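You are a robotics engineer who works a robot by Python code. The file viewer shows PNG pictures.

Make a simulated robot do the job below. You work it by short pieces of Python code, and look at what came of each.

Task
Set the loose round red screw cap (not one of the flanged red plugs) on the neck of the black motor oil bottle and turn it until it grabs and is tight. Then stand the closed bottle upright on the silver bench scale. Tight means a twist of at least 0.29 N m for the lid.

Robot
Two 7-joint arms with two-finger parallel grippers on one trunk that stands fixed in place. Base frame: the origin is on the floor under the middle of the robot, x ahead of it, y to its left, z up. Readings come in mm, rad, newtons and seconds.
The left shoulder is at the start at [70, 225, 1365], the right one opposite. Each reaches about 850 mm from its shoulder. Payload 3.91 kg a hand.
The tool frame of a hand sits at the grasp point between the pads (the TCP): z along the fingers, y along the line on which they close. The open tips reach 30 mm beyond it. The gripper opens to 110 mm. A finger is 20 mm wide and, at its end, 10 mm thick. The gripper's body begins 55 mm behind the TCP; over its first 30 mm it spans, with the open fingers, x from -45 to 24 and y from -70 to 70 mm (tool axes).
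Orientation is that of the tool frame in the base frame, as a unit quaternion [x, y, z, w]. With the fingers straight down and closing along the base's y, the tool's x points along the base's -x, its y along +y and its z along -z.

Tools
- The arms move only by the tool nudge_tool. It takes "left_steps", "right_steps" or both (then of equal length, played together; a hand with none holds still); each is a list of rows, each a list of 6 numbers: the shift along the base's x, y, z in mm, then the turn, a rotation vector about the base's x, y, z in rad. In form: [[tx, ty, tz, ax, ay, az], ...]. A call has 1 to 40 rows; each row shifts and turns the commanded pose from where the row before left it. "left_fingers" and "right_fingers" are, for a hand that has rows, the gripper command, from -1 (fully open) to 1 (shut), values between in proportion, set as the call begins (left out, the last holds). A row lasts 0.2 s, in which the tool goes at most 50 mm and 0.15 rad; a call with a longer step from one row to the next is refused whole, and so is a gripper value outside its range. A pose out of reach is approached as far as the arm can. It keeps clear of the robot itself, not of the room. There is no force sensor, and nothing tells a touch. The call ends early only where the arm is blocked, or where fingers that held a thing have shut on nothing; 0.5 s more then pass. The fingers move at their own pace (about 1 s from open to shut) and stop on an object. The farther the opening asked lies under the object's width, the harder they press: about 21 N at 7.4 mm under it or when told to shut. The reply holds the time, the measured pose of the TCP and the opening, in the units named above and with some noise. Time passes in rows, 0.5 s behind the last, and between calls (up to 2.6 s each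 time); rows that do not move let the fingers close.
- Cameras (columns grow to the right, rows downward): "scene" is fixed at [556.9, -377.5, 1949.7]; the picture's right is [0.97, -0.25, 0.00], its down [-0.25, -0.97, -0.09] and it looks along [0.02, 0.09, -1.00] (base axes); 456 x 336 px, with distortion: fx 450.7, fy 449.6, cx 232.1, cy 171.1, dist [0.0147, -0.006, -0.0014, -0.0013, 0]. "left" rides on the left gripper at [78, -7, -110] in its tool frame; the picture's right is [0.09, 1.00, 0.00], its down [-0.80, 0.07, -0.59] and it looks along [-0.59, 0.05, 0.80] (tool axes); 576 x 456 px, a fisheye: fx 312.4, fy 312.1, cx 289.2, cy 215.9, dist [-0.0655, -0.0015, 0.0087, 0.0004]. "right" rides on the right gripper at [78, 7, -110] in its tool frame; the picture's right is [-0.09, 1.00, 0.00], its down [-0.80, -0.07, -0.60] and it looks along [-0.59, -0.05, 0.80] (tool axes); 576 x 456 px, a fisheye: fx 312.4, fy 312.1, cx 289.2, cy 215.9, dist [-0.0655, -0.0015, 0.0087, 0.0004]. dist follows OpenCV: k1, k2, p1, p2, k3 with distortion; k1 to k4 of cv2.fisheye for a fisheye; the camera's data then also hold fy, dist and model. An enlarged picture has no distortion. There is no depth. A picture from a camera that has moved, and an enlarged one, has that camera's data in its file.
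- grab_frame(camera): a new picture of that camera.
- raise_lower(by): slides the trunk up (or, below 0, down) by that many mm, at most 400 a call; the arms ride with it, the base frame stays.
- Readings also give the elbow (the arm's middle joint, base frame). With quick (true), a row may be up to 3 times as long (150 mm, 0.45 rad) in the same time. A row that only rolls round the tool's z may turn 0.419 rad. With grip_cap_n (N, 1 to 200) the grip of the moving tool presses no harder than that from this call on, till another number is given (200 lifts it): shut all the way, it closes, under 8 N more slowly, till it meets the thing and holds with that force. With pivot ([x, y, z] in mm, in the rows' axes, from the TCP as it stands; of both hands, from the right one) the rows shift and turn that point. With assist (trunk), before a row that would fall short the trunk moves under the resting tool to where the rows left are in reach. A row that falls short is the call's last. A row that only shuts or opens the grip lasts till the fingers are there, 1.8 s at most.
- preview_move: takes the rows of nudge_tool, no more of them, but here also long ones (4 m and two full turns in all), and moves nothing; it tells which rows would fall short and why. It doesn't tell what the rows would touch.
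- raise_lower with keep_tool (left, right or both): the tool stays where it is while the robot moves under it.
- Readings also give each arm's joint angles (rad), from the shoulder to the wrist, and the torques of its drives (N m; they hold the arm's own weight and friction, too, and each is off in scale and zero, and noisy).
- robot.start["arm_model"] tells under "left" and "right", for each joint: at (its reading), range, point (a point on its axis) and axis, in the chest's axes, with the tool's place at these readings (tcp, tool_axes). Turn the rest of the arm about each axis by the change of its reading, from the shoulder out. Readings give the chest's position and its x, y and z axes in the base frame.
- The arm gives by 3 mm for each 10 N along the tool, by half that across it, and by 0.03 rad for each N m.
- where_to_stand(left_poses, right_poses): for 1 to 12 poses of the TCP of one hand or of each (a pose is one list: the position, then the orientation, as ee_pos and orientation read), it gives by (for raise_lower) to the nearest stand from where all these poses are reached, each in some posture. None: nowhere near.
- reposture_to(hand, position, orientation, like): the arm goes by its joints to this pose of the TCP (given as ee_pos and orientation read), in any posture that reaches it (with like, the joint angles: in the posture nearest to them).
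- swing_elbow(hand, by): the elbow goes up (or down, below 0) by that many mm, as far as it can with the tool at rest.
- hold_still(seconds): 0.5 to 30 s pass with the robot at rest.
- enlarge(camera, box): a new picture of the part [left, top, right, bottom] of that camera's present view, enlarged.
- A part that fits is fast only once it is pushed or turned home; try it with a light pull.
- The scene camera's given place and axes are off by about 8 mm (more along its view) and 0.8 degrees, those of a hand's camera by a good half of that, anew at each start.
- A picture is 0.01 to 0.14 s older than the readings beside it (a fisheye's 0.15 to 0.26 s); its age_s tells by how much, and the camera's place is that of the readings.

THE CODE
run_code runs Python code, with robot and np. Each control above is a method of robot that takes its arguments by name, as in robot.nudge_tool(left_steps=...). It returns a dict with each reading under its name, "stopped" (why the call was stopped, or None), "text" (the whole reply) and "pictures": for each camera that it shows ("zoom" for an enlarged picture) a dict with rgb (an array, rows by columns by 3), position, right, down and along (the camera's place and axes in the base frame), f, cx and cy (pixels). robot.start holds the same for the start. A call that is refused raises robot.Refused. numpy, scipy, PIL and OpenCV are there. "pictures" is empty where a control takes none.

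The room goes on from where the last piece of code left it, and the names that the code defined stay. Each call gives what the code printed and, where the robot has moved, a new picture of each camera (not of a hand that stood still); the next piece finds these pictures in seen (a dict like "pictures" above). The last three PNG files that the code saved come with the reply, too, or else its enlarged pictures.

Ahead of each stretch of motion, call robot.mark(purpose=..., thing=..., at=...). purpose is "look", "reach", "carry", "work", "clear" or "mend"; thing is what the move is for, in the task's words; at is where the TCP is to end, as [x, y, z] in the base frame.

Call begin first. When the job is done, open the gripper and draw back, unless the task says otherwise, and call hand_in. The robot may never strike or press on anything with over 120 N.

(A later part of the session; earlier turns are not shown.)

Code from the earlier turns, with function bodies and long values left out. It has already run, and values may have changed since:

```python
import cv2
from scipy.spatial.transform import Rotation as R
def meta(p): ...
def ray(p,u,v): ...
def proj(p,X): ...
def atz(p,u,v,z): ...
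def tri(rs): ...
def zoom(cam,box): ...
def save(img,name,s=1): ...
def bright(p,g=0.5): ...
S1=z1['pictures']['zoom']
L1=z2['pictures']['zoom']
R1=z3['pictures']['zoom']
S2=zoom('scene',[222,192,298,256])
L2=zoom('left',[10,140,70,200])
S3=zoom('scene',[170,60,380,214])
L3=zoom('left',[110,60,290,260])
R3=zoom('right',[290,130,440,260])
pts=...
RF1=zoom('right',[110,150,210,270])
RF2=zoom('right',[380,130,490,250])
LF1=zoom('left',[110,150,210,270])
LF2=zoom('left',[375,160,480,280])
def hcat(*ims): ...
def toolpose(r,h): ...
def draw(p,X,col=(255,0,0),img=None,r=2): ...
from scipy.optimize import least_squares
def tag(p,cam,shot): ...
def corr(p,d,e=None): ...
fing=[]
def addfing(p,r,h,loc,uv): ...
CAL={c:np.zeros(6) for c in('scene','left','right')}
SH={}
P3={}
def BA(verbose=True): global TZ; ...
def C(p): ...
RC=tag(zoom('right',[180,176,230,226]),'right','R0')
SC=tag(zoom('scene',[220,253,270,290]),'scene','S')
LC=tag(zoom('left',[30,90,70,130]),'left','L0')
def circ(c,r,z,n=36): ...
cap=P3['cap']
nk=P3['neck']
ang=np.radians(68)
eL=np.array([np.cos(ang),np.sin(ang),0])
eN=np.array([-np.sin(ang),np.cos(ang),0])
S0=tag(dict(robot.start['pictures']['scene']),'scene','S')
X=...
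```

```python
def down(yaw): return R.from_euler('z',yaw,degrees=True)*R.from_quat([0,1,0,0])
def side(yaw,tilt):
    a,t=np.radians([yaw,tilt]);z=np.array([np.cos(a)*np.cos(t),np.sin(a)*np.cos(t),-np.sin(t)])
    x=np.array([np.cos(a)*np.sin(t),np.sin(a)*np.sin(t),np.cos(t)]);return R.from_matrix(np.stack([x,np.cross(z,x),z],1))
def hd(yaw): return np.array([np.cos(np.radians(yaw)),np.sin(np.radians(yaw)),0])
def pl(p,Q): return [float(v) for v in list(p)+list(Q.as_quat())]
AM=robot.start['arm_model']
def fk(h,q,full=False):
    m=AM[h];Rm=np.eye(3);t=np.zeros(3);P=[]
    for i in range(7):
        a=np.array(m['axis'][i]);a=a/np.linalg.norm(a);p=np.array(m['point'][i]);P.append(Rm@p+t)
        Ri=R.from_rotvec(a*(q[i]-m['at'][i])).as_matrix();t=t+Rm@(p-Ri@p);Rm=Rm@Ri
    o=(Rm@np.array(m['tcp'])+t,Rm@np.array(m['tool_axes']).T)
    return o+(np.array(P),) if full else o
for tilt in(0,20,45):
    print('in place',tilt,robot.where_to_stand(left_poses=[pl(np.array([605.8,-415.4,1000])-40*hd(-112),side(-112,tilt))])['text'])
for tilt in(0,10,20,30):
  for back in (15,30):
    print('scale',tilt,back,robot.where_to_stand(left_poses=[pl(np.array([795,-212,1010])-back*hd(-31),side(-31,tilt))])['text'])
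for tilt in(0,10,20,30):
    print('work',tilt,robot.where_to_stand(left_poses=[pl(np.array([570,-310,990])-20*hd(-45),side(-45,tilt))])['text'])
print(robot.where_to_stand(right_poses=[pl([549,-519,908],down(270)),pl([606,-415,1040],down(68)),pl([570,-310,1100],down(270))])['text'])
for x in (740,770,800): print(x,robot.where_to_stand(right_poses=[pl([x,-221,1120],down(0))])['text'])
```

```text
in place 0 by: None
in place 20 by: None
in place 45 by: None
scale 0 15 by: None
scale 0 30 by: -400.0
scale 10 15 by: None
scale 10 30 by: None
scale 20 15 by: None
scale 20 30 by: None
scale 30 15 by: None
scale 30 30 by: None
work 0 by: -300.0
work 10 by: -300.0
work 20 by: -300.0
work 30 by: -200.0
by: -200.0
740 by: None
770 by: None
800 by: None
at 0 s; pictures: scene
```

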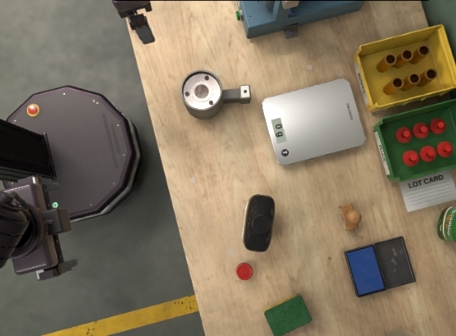

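```python
def ori(yaw,lean=0):
    # fingers down at this yaw, leaned so that the fingers point toward the camera side (camera on top)
    return down(yaw)*R.from_euler('y',lean,degrees=True)
print((ori(135,70).inv()*side(-45,20)).magnitude())
def rows_of(poses,p0,Q0):
    out=[]
    for p,Q in poses:
        out.append([float(v) for v in list(np.array(p)-p0)+list((Q*Q0.inv()).as_rotvec())]);p0,Q0=np.array(p,float),Q
    return out
def ease(n,a=0.25):
    t=(np.arange(n)+.5)/n;v=np.minimum(1,np.minimum(t,1-t)/a);s=np.cumsum(v);return s/s[-1]
def line(a,b,n,e=0.25):
    a,b=np.array(a,float),np.array(b,float);return [a+(b-a)*s for s in ease(n,e)]
def rows5(st,s0): return rows_of([(s[:3],ori(s[3],s[4])) for s in st],np.array(s0[:3],float),ori(s0[3],s0[4]))
CUR={'left':np.array([496.2,-15.1,1275.3,0,0]),'right':np.array([297.5,-331.4,1279.3,0,0])}
W=np.array([540,-330,0.])
Lpre=np.r_[W-128*hd(-45)+[0,0,1007],-225,70];Lg=np.r_[W-25*hd(-45)+[0,0,970],-225,70]
n=34
ls=line(CUR['left'],Lpre+[0,0,200,0,0],n,.12);rs=line(CUR['right'],[605.8,-415.4,1279,68,0],n)
lr,rr=rows5(ls,CUR['left']),rows5(rs,CUR['right'])
print(max(np.linalg.norm(r[3:]) for r in lr))
o=robot.preview_move(left_steps=lr,right_steps=rr);print({k:v for k,v in o.items() if k!='pictures'})
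ls2=line(CUR['left'],Lpre+[0,0,200,360,0],n,.12)
print(robot.preview_move(left_steps=rows5(ls2,CUR['left']),right_steps=rr)['text'])
def ik(h,p,Q,dz,q0,w=0.5):
    ch=np.array(robot.start['chest position'])+[0,0,dz];rg=np.array(AM[h]['range'])
    def f(q):
        t,M=fk(h,q);return np.r_[t+ch-p,300*(R.from_matrix(M)*Q.inv()).as_rotvec(),w*(q-q0)]
    o=least_squares(f,np.clip(q0,rg[:,0]+.02,rg[:,1]-.02),bounds=(rg[:,0]+.01,rg[:,1]-.01))
    return o.x,np.linalg.norm(o.fun[:6]),fk(h,o.x,True)[2][3]+ch
rng=np.random.default_rng(0);rg=np.array(AM['left']['range'])
for i in range(14):
    q,e,el=ik('left',Lg[:3],ori(*Lg[3:]),-200,rng.uniform(rg[:,0],rg[:,1]))
    if e<1:print(q,el)
save(hcat(zoom('scene',[0,165,150,285])['rgb'],zoom('scene',[90,0,180,60])['rgb']),'a.png',1.7)
save(zoom('right',[480,290,576,420])['rgb'],'b.png')
```

```text
3.2487068343022356e-16
0.13743893367398716
{'stopped': None, 'text': "left hand would fall short: row 7, 8, 9, 10, 11, 12, 13, 14, 15, 16, 17, 18, 19, 20, 21, 22, 23, 24, 25, 26 (row 7: the arm would meet the robot's body; short by 6.0 mm and 0.105 rad; another posture of the arm reaches the last pose; with assist the robot looks for a place from which the rows are in reach)\nright hand would fall short: row 27, 28, 29, 30, 32 (row 27: joint 2, 5 at its end (1 is at the shoulder); short by 5.0 mm and 0.017 rad; another posture of the arm reaches the last pose; with assist the robot looks for a place from which the rows are in reach)", 'left hand would fall short': "row 7, 8, 9, 10, 11, 12, 13, 14, 15, 16, 17, 18, 19, 20, 21, 22, 23, 24, 25, 26 (row 7: the arm would meet the robot's body; short by 6.0 mm and 0.105 rad; another posture of the arm reaches the last pose; with assist the robot looks for a place from which the rows are in reach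)", 'right hand would fall short': 'row 27, 28, 29, 30, 32 (row 27: joint 2, 5 at its end (1 is at the shoulder); short by 5.0 mm and 0.017 rad; another posture of the arm reaches the last pose; with assist the robot looks for a place from which the rows are in reach)'}
left hand would fall short: row 7, 8, 9, 10, 11, 12, 13, 14, 15, 16, 17, 18, 19, 20, 21, 22, 23, 24, 25, 26, 27, 28, 29, 30, 31, 32, 33 (row 7: joint 5, 7 at its end (1 is at the shoulder); short by 7.0 mm and 0.087 rad; another posture of the arm reaches the last pose; with assist the robot looks for a place from which the rows are in reach)
right hand would fall short: row 27, 28, 29, 30, 32 (row 27: joint 2, 5 at its end (1 is at the shoulder); short by 5.0 mm and 0.017 rad; another posture of the arm reaches the last pose; with assist the robot looks for a place from which the rows are in reach)
[ 1.918 -0.391 -2.223  1.347 -0.221 -0.588 -0.591] [ 328.531   96.341 1246.384]
[ 0.487 -0.366 -0.932  1.351  0.138 -0.731 -2.992] [209.376 102.727 928.219]
[ 1.473 -0.16  -1.806  1.349 -0.189 -0.695 -1.324] [ 360.912  158.278 1132.415]
[ 0.873 -0.165 -1.269  1.353 -0.007 -0.76  -2.296] [298.469 157.044 981.885]
[ 1.296 -0.125 -1.644  1.35  -0.148 -0.726 -1.607] [ 353.528  168.049 1083.926]
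[ 1.643 -0.223 -1.964  1.347 -0.214 -0.658 -1.051] [ 357.801  140.932 1178.812]
at 0 s; pictures: scene, a.png, b.png
```

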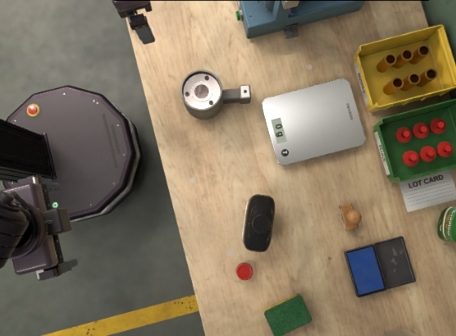

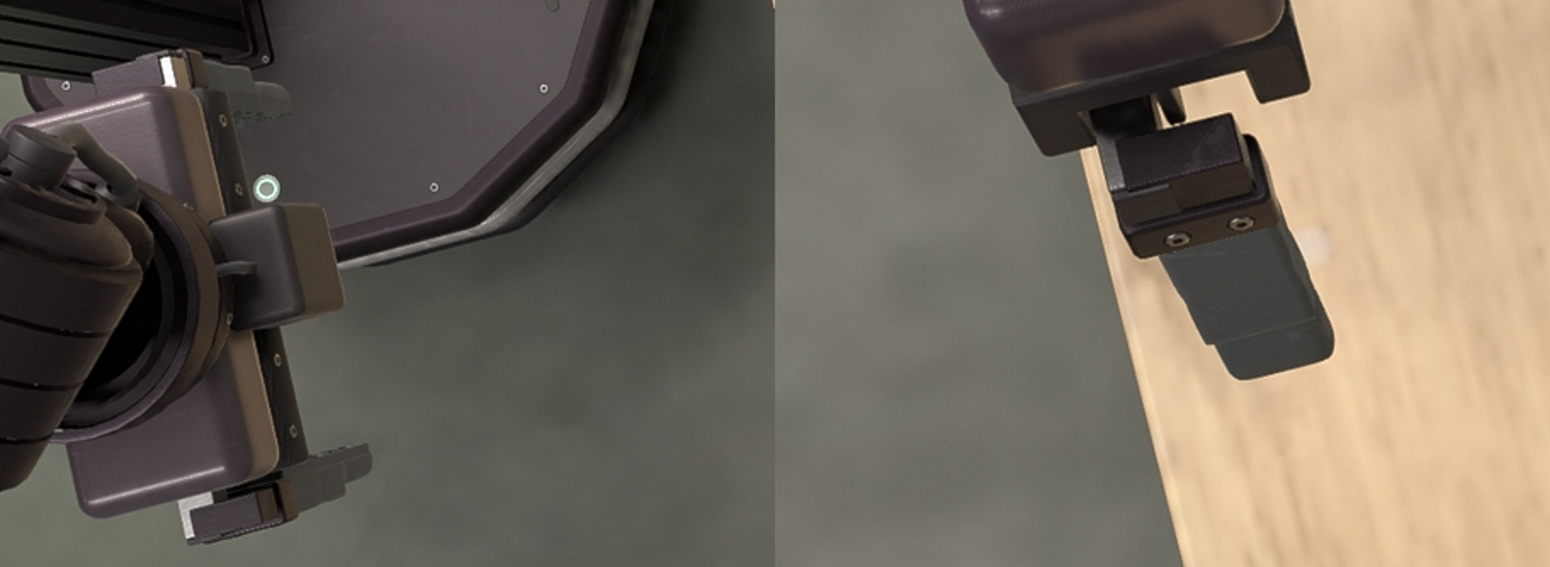

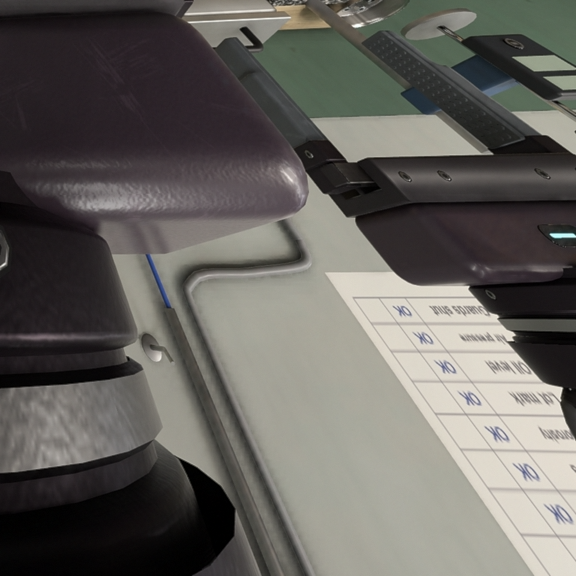

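```python
def ori(yaw,lean=0,head=-45):
    ax=np.cross([0,0,-1],hd(head));return R.from_rotvec(ax*np.radians(lean))*down(yaw)
print((ori(135,70).inv()*side(-45,20)).magnitude())
def survey(h,p,Q,dz,n=40):
    rg=np.array(AM[h]['range']);out=[]
    for i in range(n):
        q,e,el=ik(h,np.array(p,float),Q,dz,rng.uniform(rg[:,0],rg[:,1]))
        if e<1: out.append((np.minimum(q-rg[:,0],rg[:,1]-q)[:6].min(),q,el))
    out.sort(key=lambda o:(o[1][1]>1.57,o[2][2]));last=None
    for m,q,el in out:
        if last is None or np.abs(q-last).max()>.25: print('   %.2f'%m,q.round(2),el.round());last=q
for n,p,Q,dz in[('above',[606,-415,1279],ori(68),0),('above',[606,-415,1150],ori(68),0),('above',[606,-415,1150],ori(68),-200),('grasp',[606,-415,1040],ori(68),-200),('cap',[549,-519,908],ori(270),-200),('hover',[540,-330,1140],ori(270),-200),('screw',[540,-330,1100],ori(270),-200),('tilt',[530,-320,1028],ori(135,45),-200),('scale',[790,-221,1045],ori(170,45,-10),-200)]:
    print(n,p,dz);survey('right',p,Q,dz)
```

```text
3.188872858294072e-16
above [606, -415, 1279] 0
   0.11 [2.16 0.21 2.46 0.76 1.34 1.11 2.69] [ 320. -301. 1514.]
   0.03 [2.24 0.19 2.53 0.91 1.08 1.16 2.46] [ 309. -293. 1534.]
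above [606, -415, 1150] 0
   0.01 [1.8  0.05 1.97 0.77 1.46 0.46 2.73] [ 362. -257. 1428.]
   0.01 [ 1.86  0.61 -2.15  0.77 -1.46  0.46  0.5 ] [ 317. -383. 1428.]
   0.01 [ 2.02  0.55 -2.56  0.94 -1.18  0.73  0.73] [ 312. -373. 1464.]
   0.01 [2.09 0.13 2.56 1.09 0.76 0.9  2.18] [ 335. -275. 1498.]
above [606, -415, 1150] -200
grasp [606, -415, 1040] -200
   0.01 [ 2.09  0.46 -2.56  0.74 -1.46  0.84  0.48] [ 315. -348. 1287.]
   0.01 [2.03 0.15 2.24 0.74 1.46 0.84 2.75] [ 338. -284. 1287.]
   0.01 [ 2.09  0.46 -2.56  0.74 -1.46  0.84  0.48] [ 315. -348. 1287.]
   0.01 [2.23 0.16 2.56 1.04 0.87 1.08 2.27] [ 312. -282. 1334.]
cap [549, -519, 908] -200
   0.01 [ 0.7   0.39  0.38  1.21  0.07 -2.    0.97] [ 261. -345.  968.]
   0.01 [ 1.69  0.2   1.82  0.81  1.46  0.28 -1.01] [ 358. -304. 1196.]
   0.21 [ 1.82  0.22  2.08  0.93  1.26  0.53 -1.17] [ 351. -308. 1228.]
   0.01 [ 2.    0.81 -2.56  0.98 -1.16  0.61 -2.99] [ 271. -434. 1241.]
   0.01 [ 2.09  0.34  2.56  1.16  0.55  0.86 -1.72] [ 320. -334. 1291.]
   0.01 [-1.14  2.34  0.58  0.97 -1.16  0.62 -2.99] [ 272. -433. 1241.]
   0.01 [-0.95  2.56 -0.06  1.18 -0.44  0.88 -2.44] [ 283. -391. 1295.]
hover [540, -330, 1140] -200
   0.01 [ 2.41 -0.18  2.25  1.26  1.46  0.92 -0.83] [ 277. -186. 1379.]
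   0.08 [ 2.55 -0.11  2.49  1.37  1.09  1.1  -1.06] [ 248. -204. 1406.]
screw [540, -330, 1100] -200
   0.01 [ 2.3  -0.26  2.13  1.33  1.46  0.76 -0.9 ] [ 295. -163. 1354.]
   0.01 [ 2.44  0.57 -2.48  1.33 -1.46  0.76 -2.68] [ 247. -377. 1354.]
   0.09 [ 2.51 -0.15  2.47  1.45  1.01  0.99 -1.15] [ 258. -191. 1397.]
tilt [530, -320, 1028] -200
   0.01 [ 0.43  0.25  0.03  2.08 -0.69 -2.   -1.86] [ 210. -301.  910.]
   0.04 [ 0.42  0.37 -0.07  2.09 -0.44 -1.97 -1.97] [ 202. -333.  918.]
   0.05 [ 0.42  0.49 -0.17  2.1  -0.18 -1.95 -2.09] [ 197. -363.  931.]
   0.04 [ 0.52  0.72 -0.45  2.1   0.38 -1.96 -2.36] [ 201. -417.  975.]
   0.01 [ 0.65  0.84 -0.67  2.08  0.69 -2.   -2.51] [ 210. -439. 1009.]
   0.01 [ 2.32  0.72 -2.29  1.99 -1.46 -0.31  0.35] [ 251. -411. 1317.]
   0.01 [-0.82  2.42  0.85  1.99 -1.46 -0.32  0.35] [ 251. -411. 1317.]
scale [790, -221, 1045] -200
   0.37 [ 1.03 -0.03 -0.13  1.03  0.43 -1.28  2.99] [ 337. -212. 1028.]
   0.51 [ 1.03  0.11 -0.22  1.07 -0.15 -1.31 -2.68] [ 336. -254. 1029.]
   0.35 [ 1.03 -0.05 -0.12  1.02  0.48 -1.27  2.93] [ 337. -208. 1030.]
   0.63 [ 1.13  0.22 -0.35  0.99 -0.64 -1.23 -2.15] [ 343. -285. 1056.]
   0.09 [ 1.21 -0.32  0.34  0.86  1.   -0.91  2.17] [ 345. -138. 1082.]
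   0.62 [ 1.22  0.29 -0.51  0.92 -0.85 -1.11 -1.86] [ 349. -302. 1084.]
   0.01 [ 1.3  -0.39  0.58  0.84  1.04 -0.73  1.98] [ 345. -121. 1107.]
   0.48 [ 1.78  0.38 -1.75  0.86 -0.99 -0.26 -0.95] [ 350. -318. 1221.]
   0.41 [ 1.94  0.31 -2.16  0.92 -0.86 -0.02 -0.69] [ 345. -301. 1260.]
   0.07 [ 2.06  0.21 -2.5   0.98 -0.67  0.15 -0.44] [ 338. -277. 1290.]
   0.01 [ 2.09 -0.35  2.56  1.04  0.39  0.29  0.71] [ 326. -133. 1292.]
   0.02 [ 2.07  0.2  -2.54  0.99 -0.65  0.17 -0.4 ] [ 337. -273. 1293.]
at 0 s; pictures: none, as the robot has not moved
```

```python
from scipy.optimize import minimize
_ax={h:np.array(AM[h]['axis'])/np.linalg.norm(AM[h]['axis'],axis=1)[:,None] for h in AM}
_K={h:[np.array([[0,-a[2],a[1]],[a[2],0,-a[0]],[-a[1],a[0],0]]) for a in _ax[h]] for h in AM}
_pt={h:np.array(AM[h]['point']) for h in AM}
def fk(h,q,full=False):
    m=AM[h];Rm=np.eye(3);t=np.zeros(3);P=[]
    for i in range(7):
        p=_pt[h][i];P.append(Rm@p+t);d=q[i]-m['at'][i];K=_K[h][i]
        Ri=np.eye(3)+np.sin(d)*K+(1-np.cos(d))*K@K;t=t+Rm@(p-Ri@p);Rm=Rm@Ri
    o=(Rm@np.array(m['tcp'])+t,Rm@np.array(m['tool_axes']).T)
    return o+(np.array(P),) if full else o
def best(h,p,Q,dz,q0):
    ch=np.array(robot.start['chest position'])+[0,0,dz];rg=np.array(AM[h]['range'])[:6];M0=Q.as_matrix()
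    def eq(x):
        t,M=fk(h,np.r_[x[:6],0]);return np.r_[(t+ch-p)/300,M[:,2]@M0[:,0],M[:,2]@M0[:,1]]
    o=minimize(lambda x:-x[6],np.r_[q0[:6],0],constraints=[{'type':'eq','fun':eq},{'type':'ineq','fun':lambda x:np.r_[x[:6]-rg[:,0],rg[:,1]-x[:6]]-x[6]}],bounds=[(v-1,v+1) for v in q0[:6]]+[(-1,1)],method='SLSQP',options={'maxiter':60})
    return (round(float(o.x[6]),2) if np.abs(eq(o.x)).max()<1e-3 else None),o.x[:6]
BR={'A':[-.7,2.45,.3,1.3,-1,.8],'B':[2.1,.1,2.3,1.1,1.1,.8],'C':[2.1,.6,-2.4,1.1,-1.3,.7]}
PS=[('above',[606,-415,1130]),('grasp',[606,-415,1045]),('cap',[549,-519,908]),('cap+',[549,-519,1000]),('hov540',[540,-330,1140]),('hov510',[510,-300,1140]),('scr510',[510,-300,1100])]
for b,q0 in BR.items():
    for dz in(-100,-140,-170,-200):
        print(b,dz,[(n,best('right',np.array(p,float),ori(0),dz,np.array(q0))[0]) for n,p in PS])
for Wt in([540,-330,0],[510,-300,0],[510,-330,0]):
  for lean in(70,60):
    print(Wt,lean,[(dz,best('left',np.array(Wt)-25*hd(-45)+[0,0,970],ori(135,lean),dz,np.array([1.4,-.1,-1.7,1.2,-.2,-.7]))) for dz in(-140,-170)])
```

```text
A -100 [('above', -0.08), ('grasp', -0.01), ('cap', -0.06), ('cap+', 0.13), ('hov540', 0.09), ('hov510', 0.13), ('scr510', 0.17)]
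A -140 [('above', -0.2), ('grasp', -0.01), ('cap', 0.04), ('cap+', 0.16), ('hov540', 0.04), ('hov510', 0.07), ('scr510', 0.13)]
A -170 [('above', -0.27), ('grasp', -0.05), ('cap', 0.1), ('cap+', 0.17), ('hov540', -0.02), ('hov510', 0.03), ('scr510', 0.09)]
A -200 [('above', -0.32), ('grasp', -0.12), ('cap', 0.14), ('cap+', 0.15), ('hov540', -0.08), ('hov510', -0.03), ('scr510', 0.04)]
B -100 [('above', 0.21), ('grasp', 0.29), ('cap', 0.36), ('cap+', 0.36), ('hov540', 0.18), ('hov510', 0.09), ('scr510', 0.08)]
B -140 [('above', 0.14), ('grasp', 0.26), ('cap', 0.36), ('cap+', 0.35), ('hov540', 0.19), ('hov510', 0.11), ('scr510', 0.09)]
B -170 [('above', 0.01), ('grasp', 0.23), ('cap', 0.36), ('cap+', 0.34), ('hov540', 0.21), ('hov510', 0.12), ('scr510', 0.1)]
B -200 [('above', -0.11), ('grasp', 0.19), ('cap', 0.36), ('cap+', 0.33), ('hov540', 0.19), ('hov510', 0.14), ('scr510', 0.12)]
C -100 [('above', 0.03), ('grasp', 0.17), ('cap', 0.34), ('cap+', 0.2), ('hov540', 0.12), ('hov510', 0.14), ('scr510', 0.18)]
C -140 [('above', -0.09), ('grasp', 0.11), ('cap', 0.28), ('cap+', 0.14), ('hov540', 0.07), ('hov510', 0.1), ('scr510', 0.14)]
C -170 [('above', -0.37), ('grasp', 0.06), ('cap', 0.23), ('cap+', 0.09), ('hov540', 0.03), ('hov510', 0.07), ('scr510', 0.11)]
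C -200 [('above', -0.55), ('grasp', -0.0), ('cap', 0.19), ('cap+', 0.04), ('hov540', -0.02), ('hov510', 0.03), ('scr510', 0.08)]
[540, -330, 0] 70 [(-140, (0.27, array([ 1.043, -0.136, -1.586,  1.257,  0.056, -0.666]))), (-170, (0.28, array([ 1.11 , -0.125, -1.565,  1.31 , -0.023, -0.709])))]
[540, -330, 0] 60 [(-140, (0.23, array([ 1.101, -0.176, -1.487,  1.223, -0.284, -0.724]))), (-170, (0.23, array([ 1.171, -0.174, -1.464,  1.258, -0.381, -0.741])))]
[510, -300, 0] 70 [(-140, (0.39, array([ 1.003, -0.016, -1.599,  1.464,  0.116, -0.75 ]))), (-170, (0.39, array([ 1.074, -0.009, -1.577,  1.515,  0.024, -0.797])))]
[510, -300, 0] 60 [(-140, (0.35, array([ 1.063, -0.053, -1.495,  1.441, -0.275, -0.82 ]))), (-170, (0.34, array([ 1.135, -0.057, -1.466,  1.474, -0.393, -0.837])))]
[510, -330, 0] 70 [(-140, (0.28, array([ 1.005, -0.119, -1.601,  1.349,  0.111, -0.739]))), (-170, (0.29, array([ 1.074, -0.111, -1.578,  1.402,  0.023, -0.786])))]
[510, -330, 0] 60 [(-140, (0.25, array([ 1.057, -0.156, -1.491,  1.324, -0.258, -0.809]))), (-170, (0.24, array([ 1.126, -0.158, -1.46 ,  1.357, -0.369, -0.83 ])))]
at 0 s; pictures: none, as the robot has not moved
```

```python
for b in 'BC':
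  for lean in(25,30,35,40,45):
    q0=np.array(BR[b])
    print(b,lean,'W',[(hdg,best('right',np.array([535,-325,1035.]),ori(0,lean,hdg),-140,q0)[0]) for hdg in(-60,-45,-30,0,30)],'scale',[(hdg,best('right',np.array([795,-221,1055.]),ori(0,lean,hdg),-140,q0)[0]) for hdg in(-45,-30,-15,0,20)])
for Wt in([540,-330],[560,-330],[575,-320],[560,-350]):
    Wt=np.r_[Wt,0.]
    print(Wt,'L',best('left',Wt-25*hd(-45)+[0,0,970],ori(135,70),-140,np.array([1.4,-.1,-1.7,1.2,-.2,-.7])),[(b,[best('right',Wt+[0,0,z],ori(0,l),-140,np.array(BR[b]))[0] for z,l in((1040,0),(1100,0),(1140,0),(1035,35))]) for b in 'BC'])
```

```text
B 25 W [(-60, None), (-45, -0.07), (-30, -0.03), (0, 0.08), (30, 0.2)] scale [(-45, None), (-30, -0.19), (-15, -0.11), (0, -0.16), (20, -0.45)]
B 30 W [(-60, None), (-45, -0.11), (-30, -0.07), (0, 0.07), (30, 0.22)] scale [(-45, None), (-30, 0.14), (-15, 0.28), (0, 0.3), (20, -0.13)]
B 35 W [(-60, None), (-45, None), (-30, None), (0, None), (30, 0.24)] scale [(-45, 0.14), (-30, 0.22), (-15, 0.13), (0, 0.18), (20, 0.35)]
B 40 W [(-60, None), (-45, None), (-30, None), (0, None), (30, 0.26)] scale [(-45, 0.2), (-30, 0.05), (-15, 0.07), (0, 0.13), (20, 0.26)]
B 45 W [(-60, None), (-45, None), (-30, None), (0, None), (30, 0.25)] scale [(-45, 0.02), (-30, 0.01), (-15, 0.03), (0, 0.09), (20, 0.22)]
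C 25 W [(-60, 0.16), (-45, 0.2), (-30, 0.25), (0, 0.35), (30, 0.4)] scale [(-45, None), (-30, -0.68), (-15, -0.36), (0, -0.16), (20, -0.11)]
C 30 W [(-60, 0.15), (-45, 0.2), (-30, 0.25), (0, 0.39), (30, 0.46)] scale [(-45, None), (-30, -0.47), (-15, 0.01), (0, 0.3), (20, 0.28)]
C 35 W [(-60, 0.13), (-45, 0.18), (-30, 0.22), (0, None), (30, 0.52)] scale [(-45, None), (-30, -0.18), (-15, 0.43), (0, 0.54), (20, 0.53)]
C 40 W [(-60, 0.11), (-45, 0.17), (-30, None), (0, None), (30, 0.58)] scale [(-45, -0.76), (-30, 0.3), (-15, 0.52), (0, 0.61), (20, 0.68)]
C 45 W [(-60, 0.09), (-45, None), (-30, None), (0, None), (30, 0.54)] scale [(-45, -0.67), (-30, 0.43), (-15, 0.57), (0, 0.68), (20, 0.76)]
[ 540. -330.    0.] L (0.27, array([ 1.043, -0.136, -1.586,  1.257,  0.056, -0.666])) [('B', [0.16, 0.18, 0.19, None]), ('C', [0.18, 0.12, 0.07, 0.19])]
[ 560. -330.    0.] L (0.25, array([ 1.067, -0.152, -1.578,  1.188,  0.027, -0.614])) [('B', [0.18, 0.2, 0.23, -0.12]), ('C', [0.19, 0.12, 0.07, 0.21])]
[ 575. -320.    0.] L (0.27, array([ 1.083, -0.131, -1.573,  1.175,  0.008, -0.58 ])) [('B', [0.19, 0.21, 0.21, -0.12]), ('C', [0.19, 0.12, 0.07, 0.22])]
[ 560. -350.    0.] L (0.17, array([ 1.067, -0.227, -1.579,  1.097,  0.026, -0.598])) [('B', [0.22, 0.24, 0.24, -0.08]), ('C', [0.17, 0.1, 0.05, 0.21])]
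at 0 s; pictures: none, as the robot has not moved
```

```python
for dz in(-50,-70,-90):
    print(dz,[(n,best('right',np.array(p,float),ori(0),dz,np.array(BR['C']))[0]) for n,p in PS+[('scr',[540,-330,1100])]])
    print('   ',best('left',W-25*hd(-45)+[0,0,970],ori(135,70),dz,np.array([1.2,-.1,-1.7,1.2,-.2,-.7])),best('right',np.array([535,-325,1035.]),ori(0,40),dz,np.array(BR['C']))[0],best('right',np.array([800,-221,1050.]),ori(0,40,0),dz,np.array(BR['C']))[0])
for tgt in([605.8,-415.4,1200],[580,-408,1215]):
    m,q=best('right',np.array(tgt),ori(68),0,np.array(BR['C']))
    q,e,el=ik('right',np.array(tgt),ori(68),0,np.r_[q,.6]);print(m,q,e,el)
    q0=np.array(robot.start['right_joint angles'])
    for s in np.linspace(0,1,11):
        t,M,P=fk('right',q0+(q-q0)*s,True);print((t+[4,-2,1364.5]).round(),M[:,2].round(2),(P[3]+[4,-2,1364.5]).round())
ls=line(CUR['left'],Lpre+[0,0,70,0,0],32,.12);lr=rows5(ls,CUR['left']);print(max(np.linalg.norm(r[3:]) for r in lr))
print(robot.preview_move(left_steps=lr+rows5(line(ls[-1],Lg+[0,0,70,0,0],5),ls[-1]))['text'])
rs=line(CUR['right'],[605.8,-415.4,1160,68,0],14)
print(robot.preview_move(right_steps=rows5(rs+line(rs[-1],[605.8,-415.4,1040,68,0],6),CUR['right']))['text'])
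```

```text
-50 [('above', 0.12), ('grasp', 0.24), ('cap', 0.4), ('cap+', 0.27), ('hov540', 0.17), ('hov510', 0.19), ('scr510', 0.22), ('scr', 0.21)]
    (0.2, array([ 0.86 , -0.205, -1.627,  1.019,  0.227, -0.483])) None 0.65
-70 [('above', 0.09), ('grasp', 0.21), ('cap', 0.38), ('cap+', 0.25), ('hov540', 0.15), ('hov510', 0.17), ('scr510', 0.21), ('scr', 0.19)]
    (0.22, array([ 0.898, -0.184, -1.62 ,  1.084,  0.197, -0.53 ])) None 0.67
-90 [('above', 0.05), ('grasp', 0.18), ('cap', 0.35), ('cap+', 0.22), ('hov540', 0.13), ('hov510', 0.15), ('scr510', 0.19), ('scr', 0.17)]
    (0.23, array([ 0.937, -0.166, -1.612,  1.141,  0.163, -0.574])) None 0.68
0.09 [ 2.047  0.529 -2.485  0.831 -1.372  0.739  0.569] 6.522957492549215e-05 [ 312.189 -365.353 1473.701]
[ 292. -329. 1282.] [ 0.01 -0.   -1.  ] [  18. -453. 1554.]
[ 321. -347. 1280.] [ 0.08  0.25 -0.96] [  12. -486. 1502.]
[ 349. -361. 1262.] [ 0.12  0.46 -0.88] [  22. -509. 1450.]
[ 379. -362. 1231.] [ 0.12  0.62 -0.78] [  49. -522. 1403.]
[ 410. -350. 1192.] [ 0.08  0.71 -0.7 ] [  89. -525. 1368.]
[ 439. -329. 1154.] [ 0.01  0.75 -0.66] [ 138. -517. 1348.]
[ 465. -309. 1120.] [-0.07  0.73 -0.68] [ 188. -500. 1345.]
[ 492. -304. 1096.] [-0.13  0.65 -0.75] [ 236. -475. 1359.]
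[ 524. -321. 1092.] [-0.16  0.5  -0.85] [ 275. -444. 1387.]
[ 563. -361. 1122.] [-0.11  0.28 -0.95] [ 301. -406. 1427.]
[ 606. -415. 1200.] [ 0. -0. -1.] [ 312. -365. 1474.]
0.09 [ 2.168  0.626 -2.464  1.048 -1.382  0.662  0.65 ] 9.176176702857635e-05 [ 284.966 -390.245 1494.125]
[ 292. -329. 1282.] [ 0.01 -0.   -1.  ] [  18. -453. 1554.]
[ 317. -346. 1280.] [ 0.08  0.23 -0.97] [   9. -485. 1503.]
[ 343. -357. 1264.] [ 0.13  0.43 -0.89] [  16. -507. 1453.]
[ 371. -356. 1239.] [ 0.13  0.58 -0.81] [  41. -521. 1408.]
[ 401. -343. 1208.] [ 0.1   0.67 -0.73] [  79. -525. 1374.]
[ 430. -322. 1177.] [ 0.03  0.71 -0.7 ] [ 125. -520. 1356.]
[ 457. -302. 1149.] [-0.05  0.7  -0.72] [ 173. -507. 1356.]
[ 483. -295. 1130.] [-0.11  0.62 -0.78] [ 218. -486. 1372.]
[ 512. -310. 1127.] [-0.13  0.47 -0.87] [ 255. -459. 1403.]
[ 546. -349. 1150.] [-0.09  0.26 -0.96] [ 278. -427. 1445.]
[ 580. -408. 1215.] [-0.  0. -1.] [ 285. -390. 1494.]
0.1460007689676762
every row is in reach
right hand would fall short: row 17, 19 (row 17: joint 1, 2 at its end (1 is at the shoulder); short by 9.0 mm and 0.0 rad; another posture of the arm reaches the last pose; with assist the robot looks for a place from which the rows are in reach)
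at 0 s; pictures: scene
```

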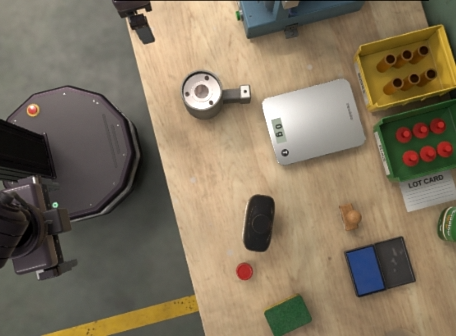

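```python
for tgt in([580,-408,1260],[560,-402,1260],[540,-396,1260],[520,-390,1260],[560,-402,1240],[540,-396,1240]):
    m,q=best('right',np.array(tgt),ori(68),0,np.array(BR['C']))
    q,e,el=ik('right',np.array(tgt),ori(68),0,np.r_[q,.6])
    T=np.array([fk('right',q0+(q-q0)*s)[0]+[4,-2,1364.5] for s in np.linspace(0,1,21)])
    print(tgt,m,q,'lowest',T[T[:,2].argmin()].round())
```

```text
[580, -408, 1260] 0.02 [ 2.239  0.549 -2.55   0.977 -1.442  0.78   0.578] lowest [ 497. -293. 1139.]
[560, -402, 1260] 0.04 [ 2.312  0.629 -2.52   1.136 -1.437  0.711  0.653] lowest [ 488. -287. 1159.]
[540, -396, 1260] 0.04 [ 2.378  0.696 -2.507  1.272 -1.438  0.662  0.716] lowest [ 476. -283. 1173.]
[520, -390, 1260] 0.04 [ 2.439  0.756 -2.503  1.394 -1.443  0.625  0.772] lowest [ 464. -279. 1185.]
[560, -402, 1240] 0.07 [ 2.278  0.664 -2.486  1.166 -1.412  0.661  0.684] lowest [ 487. -290. 1152.]
[540, -396, 1240] 0.07 [ 2.34   0.73  -2.477  1.299 -1.415  0.614  0.743] lowest [ 475. -287. 1165.]
at 0 s; pictures: none, as the robot has not moved
```

```python
LOG=[]
def show(r):
    global LAST
    LAST=r;LOG.append({k:v for k,v in r.items() if k!='pictures'});print('stopped',r['stopped']);print(r['text'])
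tgt=np.array([540,-396,1215.])
m,q=best('right',tgt,ori(68),0,np.array(BR['C']));q,e,el=ik('right',tgt,ori(68),0,np.r_[q,.6]);print(m,q)
robot.mark(purpose='reach',thing='black motor oil bottle',at=[606,-415,1040])
try:
    r=robot.reposture_to(hand='right',position=tgt.tolist(),orientation=ori(68).as_quat().tolist(),like=q.tolist());show(r)
    CUR['right']=np.r_[tgt,68,0]
except robot.Refused as ex: print('refused',ex)
```

```text
0.1 [ 2.288  0.767 -2.442  1.325 -1.386  0.559  0.771]
stopped None
time: 4.8
left_ee_pos: [496.5, -15.4, 1275.1]
left_orientation: [0.0, 1.0, 0.0, 0.0]
left_gripper_width: 110.0
left_joint angles: [2.208, 0.061, -1.899, 1.346, -1.459, 0.677, 2.787]
left_joint torques: [13.15, 3.76, 5.5, -4.73, 0.21, -0.35, -0.12]
left_elbow: [314.3, 220.8, 1538.7]
right_ee_pos: [542.0, -398.7, 1214.7]
right_orientation: [-0.56, 0.828, 0.001, 0.002]
right_gripper_width: 110.1
right_joint angles: [2.334, 0.771, -2.484, 1.365, -1.358, 0.572, 0.794]
right_joint torques: [15.76, -6.15, 6.97, -4.14, -0.04, -0.05, -0.02]
right_elbow: [239.4, -423.2, 1507.0]
trunk travel left (down, up): [-860.0, 80.0]
chest position: [7.2, -2.9, 1364.8]
chest axes: [[1.0, 0.0, -0.0046], [0.0, 1.0, 0.0019], [0.0046, -0.0019, 1.0]]
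at 5 s; pictures: scene, right
```

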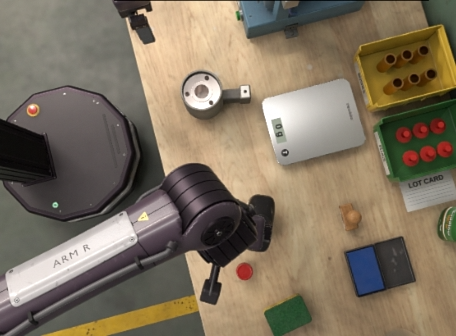

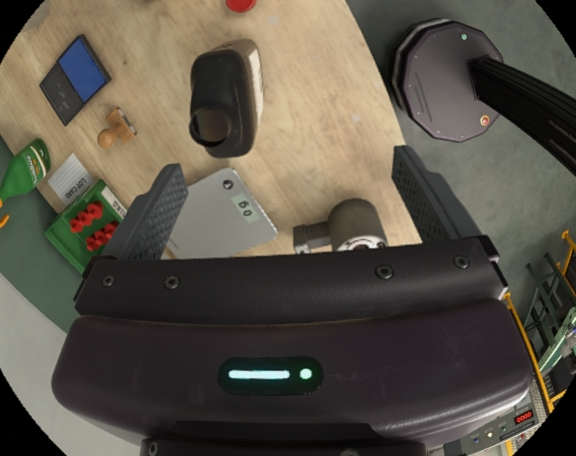

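```python
def full(cam,shot): return tag(robot.grab_frame(camera=cam)['pictures'][cam],cam,shot)
def zat(F,X,half):
    u,v=proj(C(F),X)[0];H,Wd=F['rgb'].shape[:2]
    u=np.clip(u,half,Wd-half);v=np.clip(v,half,H-half)
    return tag(zoom(F['cam'],[u-half,v-half,u+half,v+half]),F['cam'],F['shot'])
def crop(p,X,h=40,s=4,g=1):
    u,v=proj(C(p),X)[0]
    M=np.array([[s,0,s*(h-u)],[0,s,s*(h-v)]]);im=cv2.warpAffine(bright(p,g),M,(2*h*s,2*h*s),flags=cv2.INTER_CUBIC)
    cv2.drawMarker(im,(h*s,h*s),(255,0,0),cv2.MARKER_CROSS,12,1);return im
F1=full('right','R1')
Z={n:zat(F1,P3[n],48) for n in('neck','spot1','spot2','spot4','T','cap')}
save(hcat(*[crop(Z[n],P3[n]) for n in('spot1','spot2','spot4','T')]),'a.png')
save(draw(C(Z['neck']),circ(nk,17.15,nk[2]),(0,255,0),img=bright(Z['neck'],.5),r=1),'b.png',1.7)
print([ (Z[n]['position']) for n in Z])
```

```text
[array([ 506.1, -469.5, 1323.6]), array([ 506.1, -469.5, 1323.6]), array([ 506.1, -469.5, 1323.6]), array([ 506.1, -469.5, 1323.6]), array([ 506.1, -469.5, 1323.6]), array([ 506.1, -469.5, 1323.6])]
at 5 s; pictures: a.png, b.png
```

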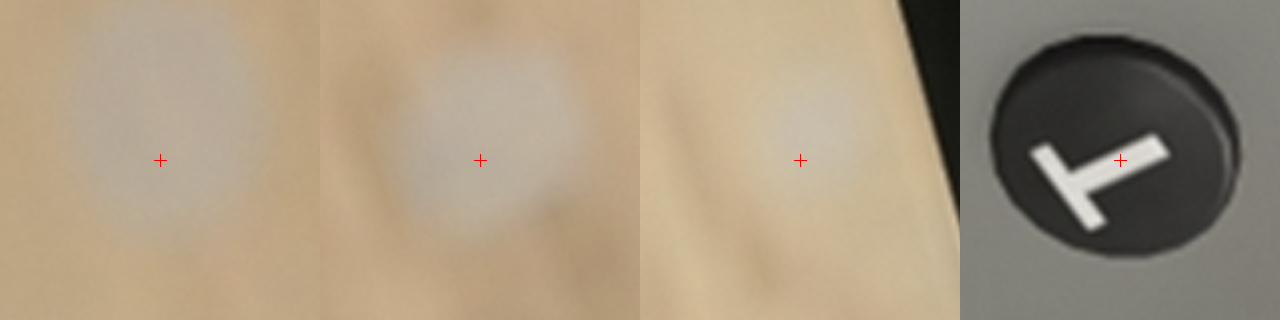

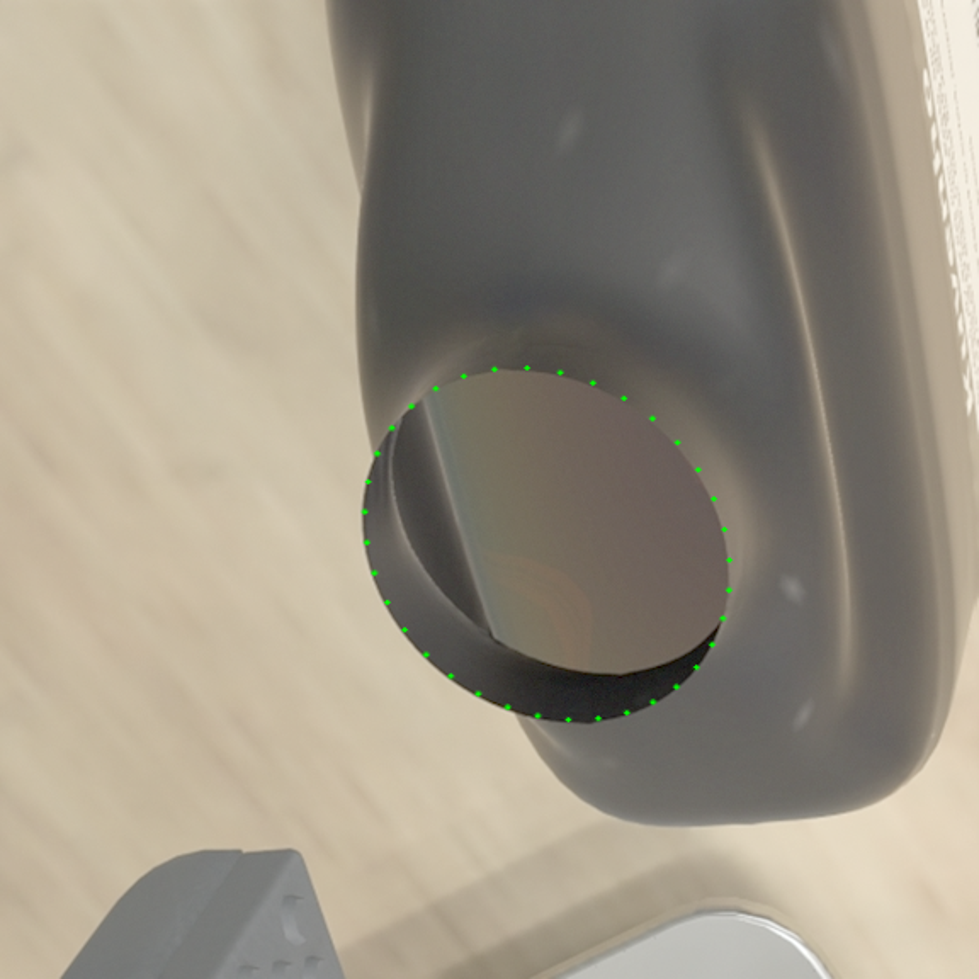

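```python
def addobs(n,p,px,py,h=40,s=4,X=None):
    u,v=proj(C(p),P3[n] if X is None else X)[0];pts.setdefault(n,[]).append((p,u+px/s-h,v+py/s-h))
addobs('spot1',Z['spot1'],166,108);addobs('spot2',Z['spot2'],487-320,140);addobs('spot4',Z['spot4'],815-640,132);addobs('T',Z['T'],1112-960,156)
pts['neck'].append((Z['neck'],546/1.7-.2,546.5/1.7-.2))
BA()
from scipy.interpolate import splprep,splev
def bez(ctrl,n,e=0.3,wrot=3.0):
    from math import comb
    ctrl=np.array(ctrl,float);k=len(ctrl)-1;t=np.linspace(0,1,400)
    B=np.stack([comb(k,i)*t**i*(1-t)**(k-i) for i in range(k+1)],1)@ctrl
    w=np.r_[1,1,1,[wrot]*(ctrl.shape[1]-3)]
    L=np.r_[0,np.cumsum(np.linalg.norm(np.diff(B,axis=0)*w,axis=1))];L/=L[-1]
    return [np.array([np.interp(s,L,B[:,j]) for j in range(ctrl.shape[1])]) for s in ease(n,e)]
def go(left=None,right=None,preview=False,**kw):
    a={}
    for h,st in(('left',left),('right',right)):
        if st is not None: a[h+'_steps']=rows5(st,CUR[h])
    pv=robot.preview_move(**a)['text']
    if preview or 'every row is in reach' not in pv: print('PREVIEW:',pv);return None
    r=robot.nudge_tool(**a,**kw);show(r)
    for h,st in(('left',left),('right',right)):
        if st is not None:
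            CUR[h]=np.array(st[-1],float);t,Q=toolpose(r,h)
            print(h,'err',t-CUR[h][:3],(Q*ori(*CUR[h][3:]).inv()).as_rotvec())
    return r
def fw(w): return float(1-2*w/110)
```

```text
cost 19.798160976325555 dof 56 max 1.785643656111621
{'scene': array([ 0.315, -2.234, -5.058, -0.005,  0.001,  0.01 ]), 'left': array([-0.362, -2.324, -5.558,  0.001, -0.003, -0.001]), 'right': array([ 2.38 ,  2.072,  3.657, -0.011, -0.001, -0.   ])} [878.105  -0.4    -0.185   0.141] [2.594 0.191 0.423 0.936]
{'L0': array([-0.051, -0.09 ,  0.065, -0.001, -0.   , -0.   ]), 'R0': array([-0.076, -0.076,  0.132, -0.001, -0.   , -0.001]), 'R1': array([ 0.119,  0.147, -0.211,  0.001, -0.   ,  0.001])}
spot2 [ 486.152 -282.091  878.065] [0.979 0.981 2.582]
hole [ 656.977 -118.714  932.64 ] [1.505 1.035 2.934]
screwA [ 573.623 -131.295  963.594] [1.13  0.886 2.5  ]
screwB [526.629 -98.771 964.374] [1.148 0.934 3.209]
screwC [578.812 -74.365 964.134] [1.368 0.99  3.216]
T [ 713.087 -275.986  896.993] [1.564 1.172 2.745]
spot3 [829.409 -86.654 878.111] [2.172 1.497 2.611]
spot4 [ 432.885 -319.697  878.124] [0.981 1.008 2.595]
spot5 [ 896.329 -124.665  878.096] [2.426 1.581 2.612]
spot1 [ 526.991 -471.127  878.128] [1.089 1.431 2.616]
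cap [ 547.587 -519.128  900.412] [1.317 1.668 2.877]
neck [ 605.004 -415.58  1087.884] [0.91  0.838 1.725]
lab1 [ 563.35  -445.596  908.479] [1.413 1.461 2.881]
lab2 [ 595.94  -365.075  907.753] [1.464 1.242 2.897]
lab3 [ 597.324 -365.178  987.774] [1.304 1.091 2.391]
lab4 [ 564.185 -445.228  988.187] [1.285 1.263 2.389]
at 5 s; pictures: none, as the robot has not moved
```

```python
robot.mark(purpose='reach',thing='black motor oil bottle',at=[606,-415,1040])
r=robot.raise_lower(by=-70);show(r)
for h in CUR: CUR[h][:3]=r[h+'_ee_pos']
nk=P3['neck'].copy()
G=np.r_[nk[:2],nk[2]-45,68,0]
path=bez([CUR['right'],np.r_[nk[:2],1145,68,0],np.r_[nk[:2],1140,68,0],G],10)
print(np.array(path));go(right=path,preview=True)
```

```text
stopped None
time: 6.2
left_ee_pos: [497.4, -14.6, 1207.8]
left_orientation: [0.0, 1.0, 0.0, 0.0]
left_gripper_width: 110.0
left_joint angles: [2.21, 0.061, -1.897, 1.344, -1.463, 0.679, 2.784]
left_joint torques: [12.88, 3.78, 5.42, -4.56, 0.36, -0.43, -0.12]
left_elbow: [313.6, 225.4, 1469.4]
right_ee_pos: [542.4, -397.4, 1144.5]
right_orientation: [-0.56, 0.829, 0.001, 0.002]
right_gripper_width: 110.1
right_joint angles: [2.337, 0.764, -2.492, 1.363, -1.353, 0.579, 0.796]
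right_joint torques: [15.07, -5.99, 6.76, -4.15, 0.13, -0.01, 0.0]
right_elbow: [243.1, -420.5, 1436.9]
trunk travel left (down, up): [-790.0, 150.0]
chest position: [5.2, -1.7, 1294.7]
chest axes: [[1.0, 0.0, -0.0043], [0.0, 1.0, 0.0018], [0.0043, -0.0018, 1.0]]
[[ 545.828 -398.395 1144.522   68.       0.   ]
 [ 556.112 -401.382 1144.472   68.       0.   ]
 [ 573.215 -406.348 1143.412   68.       0.   ]
 [ 592.3   -411.891 1136.239   68.       0.   ]
 [ 601.743 -414.633 1117.656   68.       0.   ]
 [ 604.237 -415.357 1096.418   68.       0.   ]
 [ 604.883 -415.545 1075.012   68.       0.   ]
 [ 604.995 -415.577 1057.163   68.       0.   ]
 [ 605.003 -415.58  1046.454   68.       0.   ]
 [ 605.004 -415.58  1042.884   68.       0.   ]]
PREVIEW: every row is in reach
at 6 s; pictures: scene, right, left
```

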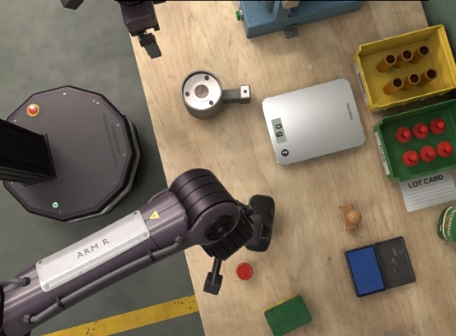

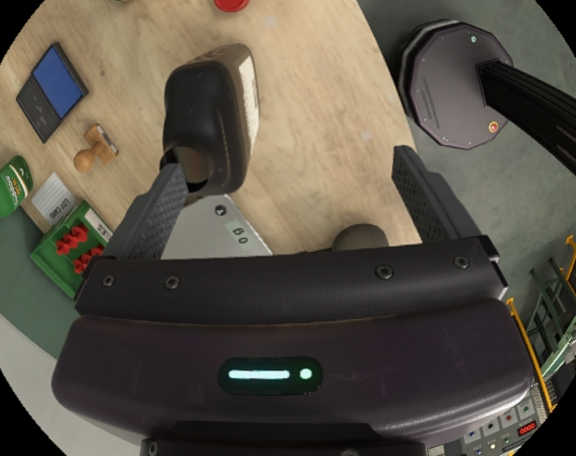

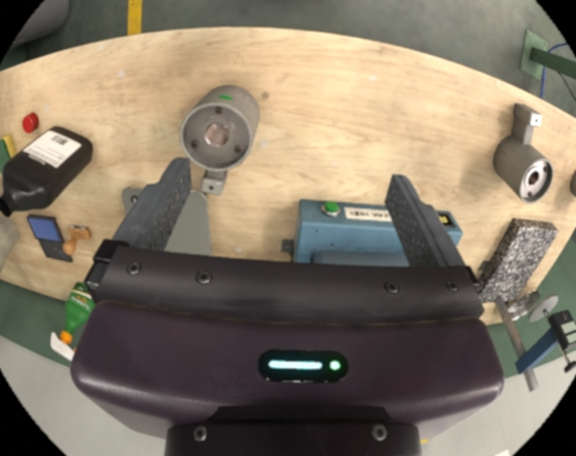

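```python
F2=full('right','R2');FL2=full('left','L2')
Z={n:zat(F2,P3[n],48) for n in('neck','spot1','spot2','spot4','T')}
ZL={n:zat(FL2,P3[n],48) for n in('spot1','spot2','spot4','hole','lab3')}
save(np.concatenate([hcat(*[crop(Z[n],P3[n],53,3) for n in('spot1','spot2','spot4','T')]),hcat(*[crop(ZL[n],P3[n],53,3) for n in('spot1','spot2','spot4','hole')])]),'a.png')
save(draw(C(Z['neck']),circ(nk,17.1,nk[2]),(0,255,0),img=bright(Z['neck'],.5),r=1),'b.png',1.7)
X=np.concatenate([[nk*[1,1,0]+eL*a+eN*b+[0,0,z] for a,b in[(57,0),(0,28),(0,-28),(-57,0)]] for z in range(880,1090,10)])
ZB=tag(zoom('left',[0,120,100,220]),'left','L2')
save(draw(C(ZB),X,(0,255,0),img=bright(ZB,.5),r=1),'c.png',1.7)
```

```text
at 6 s; pictures: a.png, b.png, c.png
```

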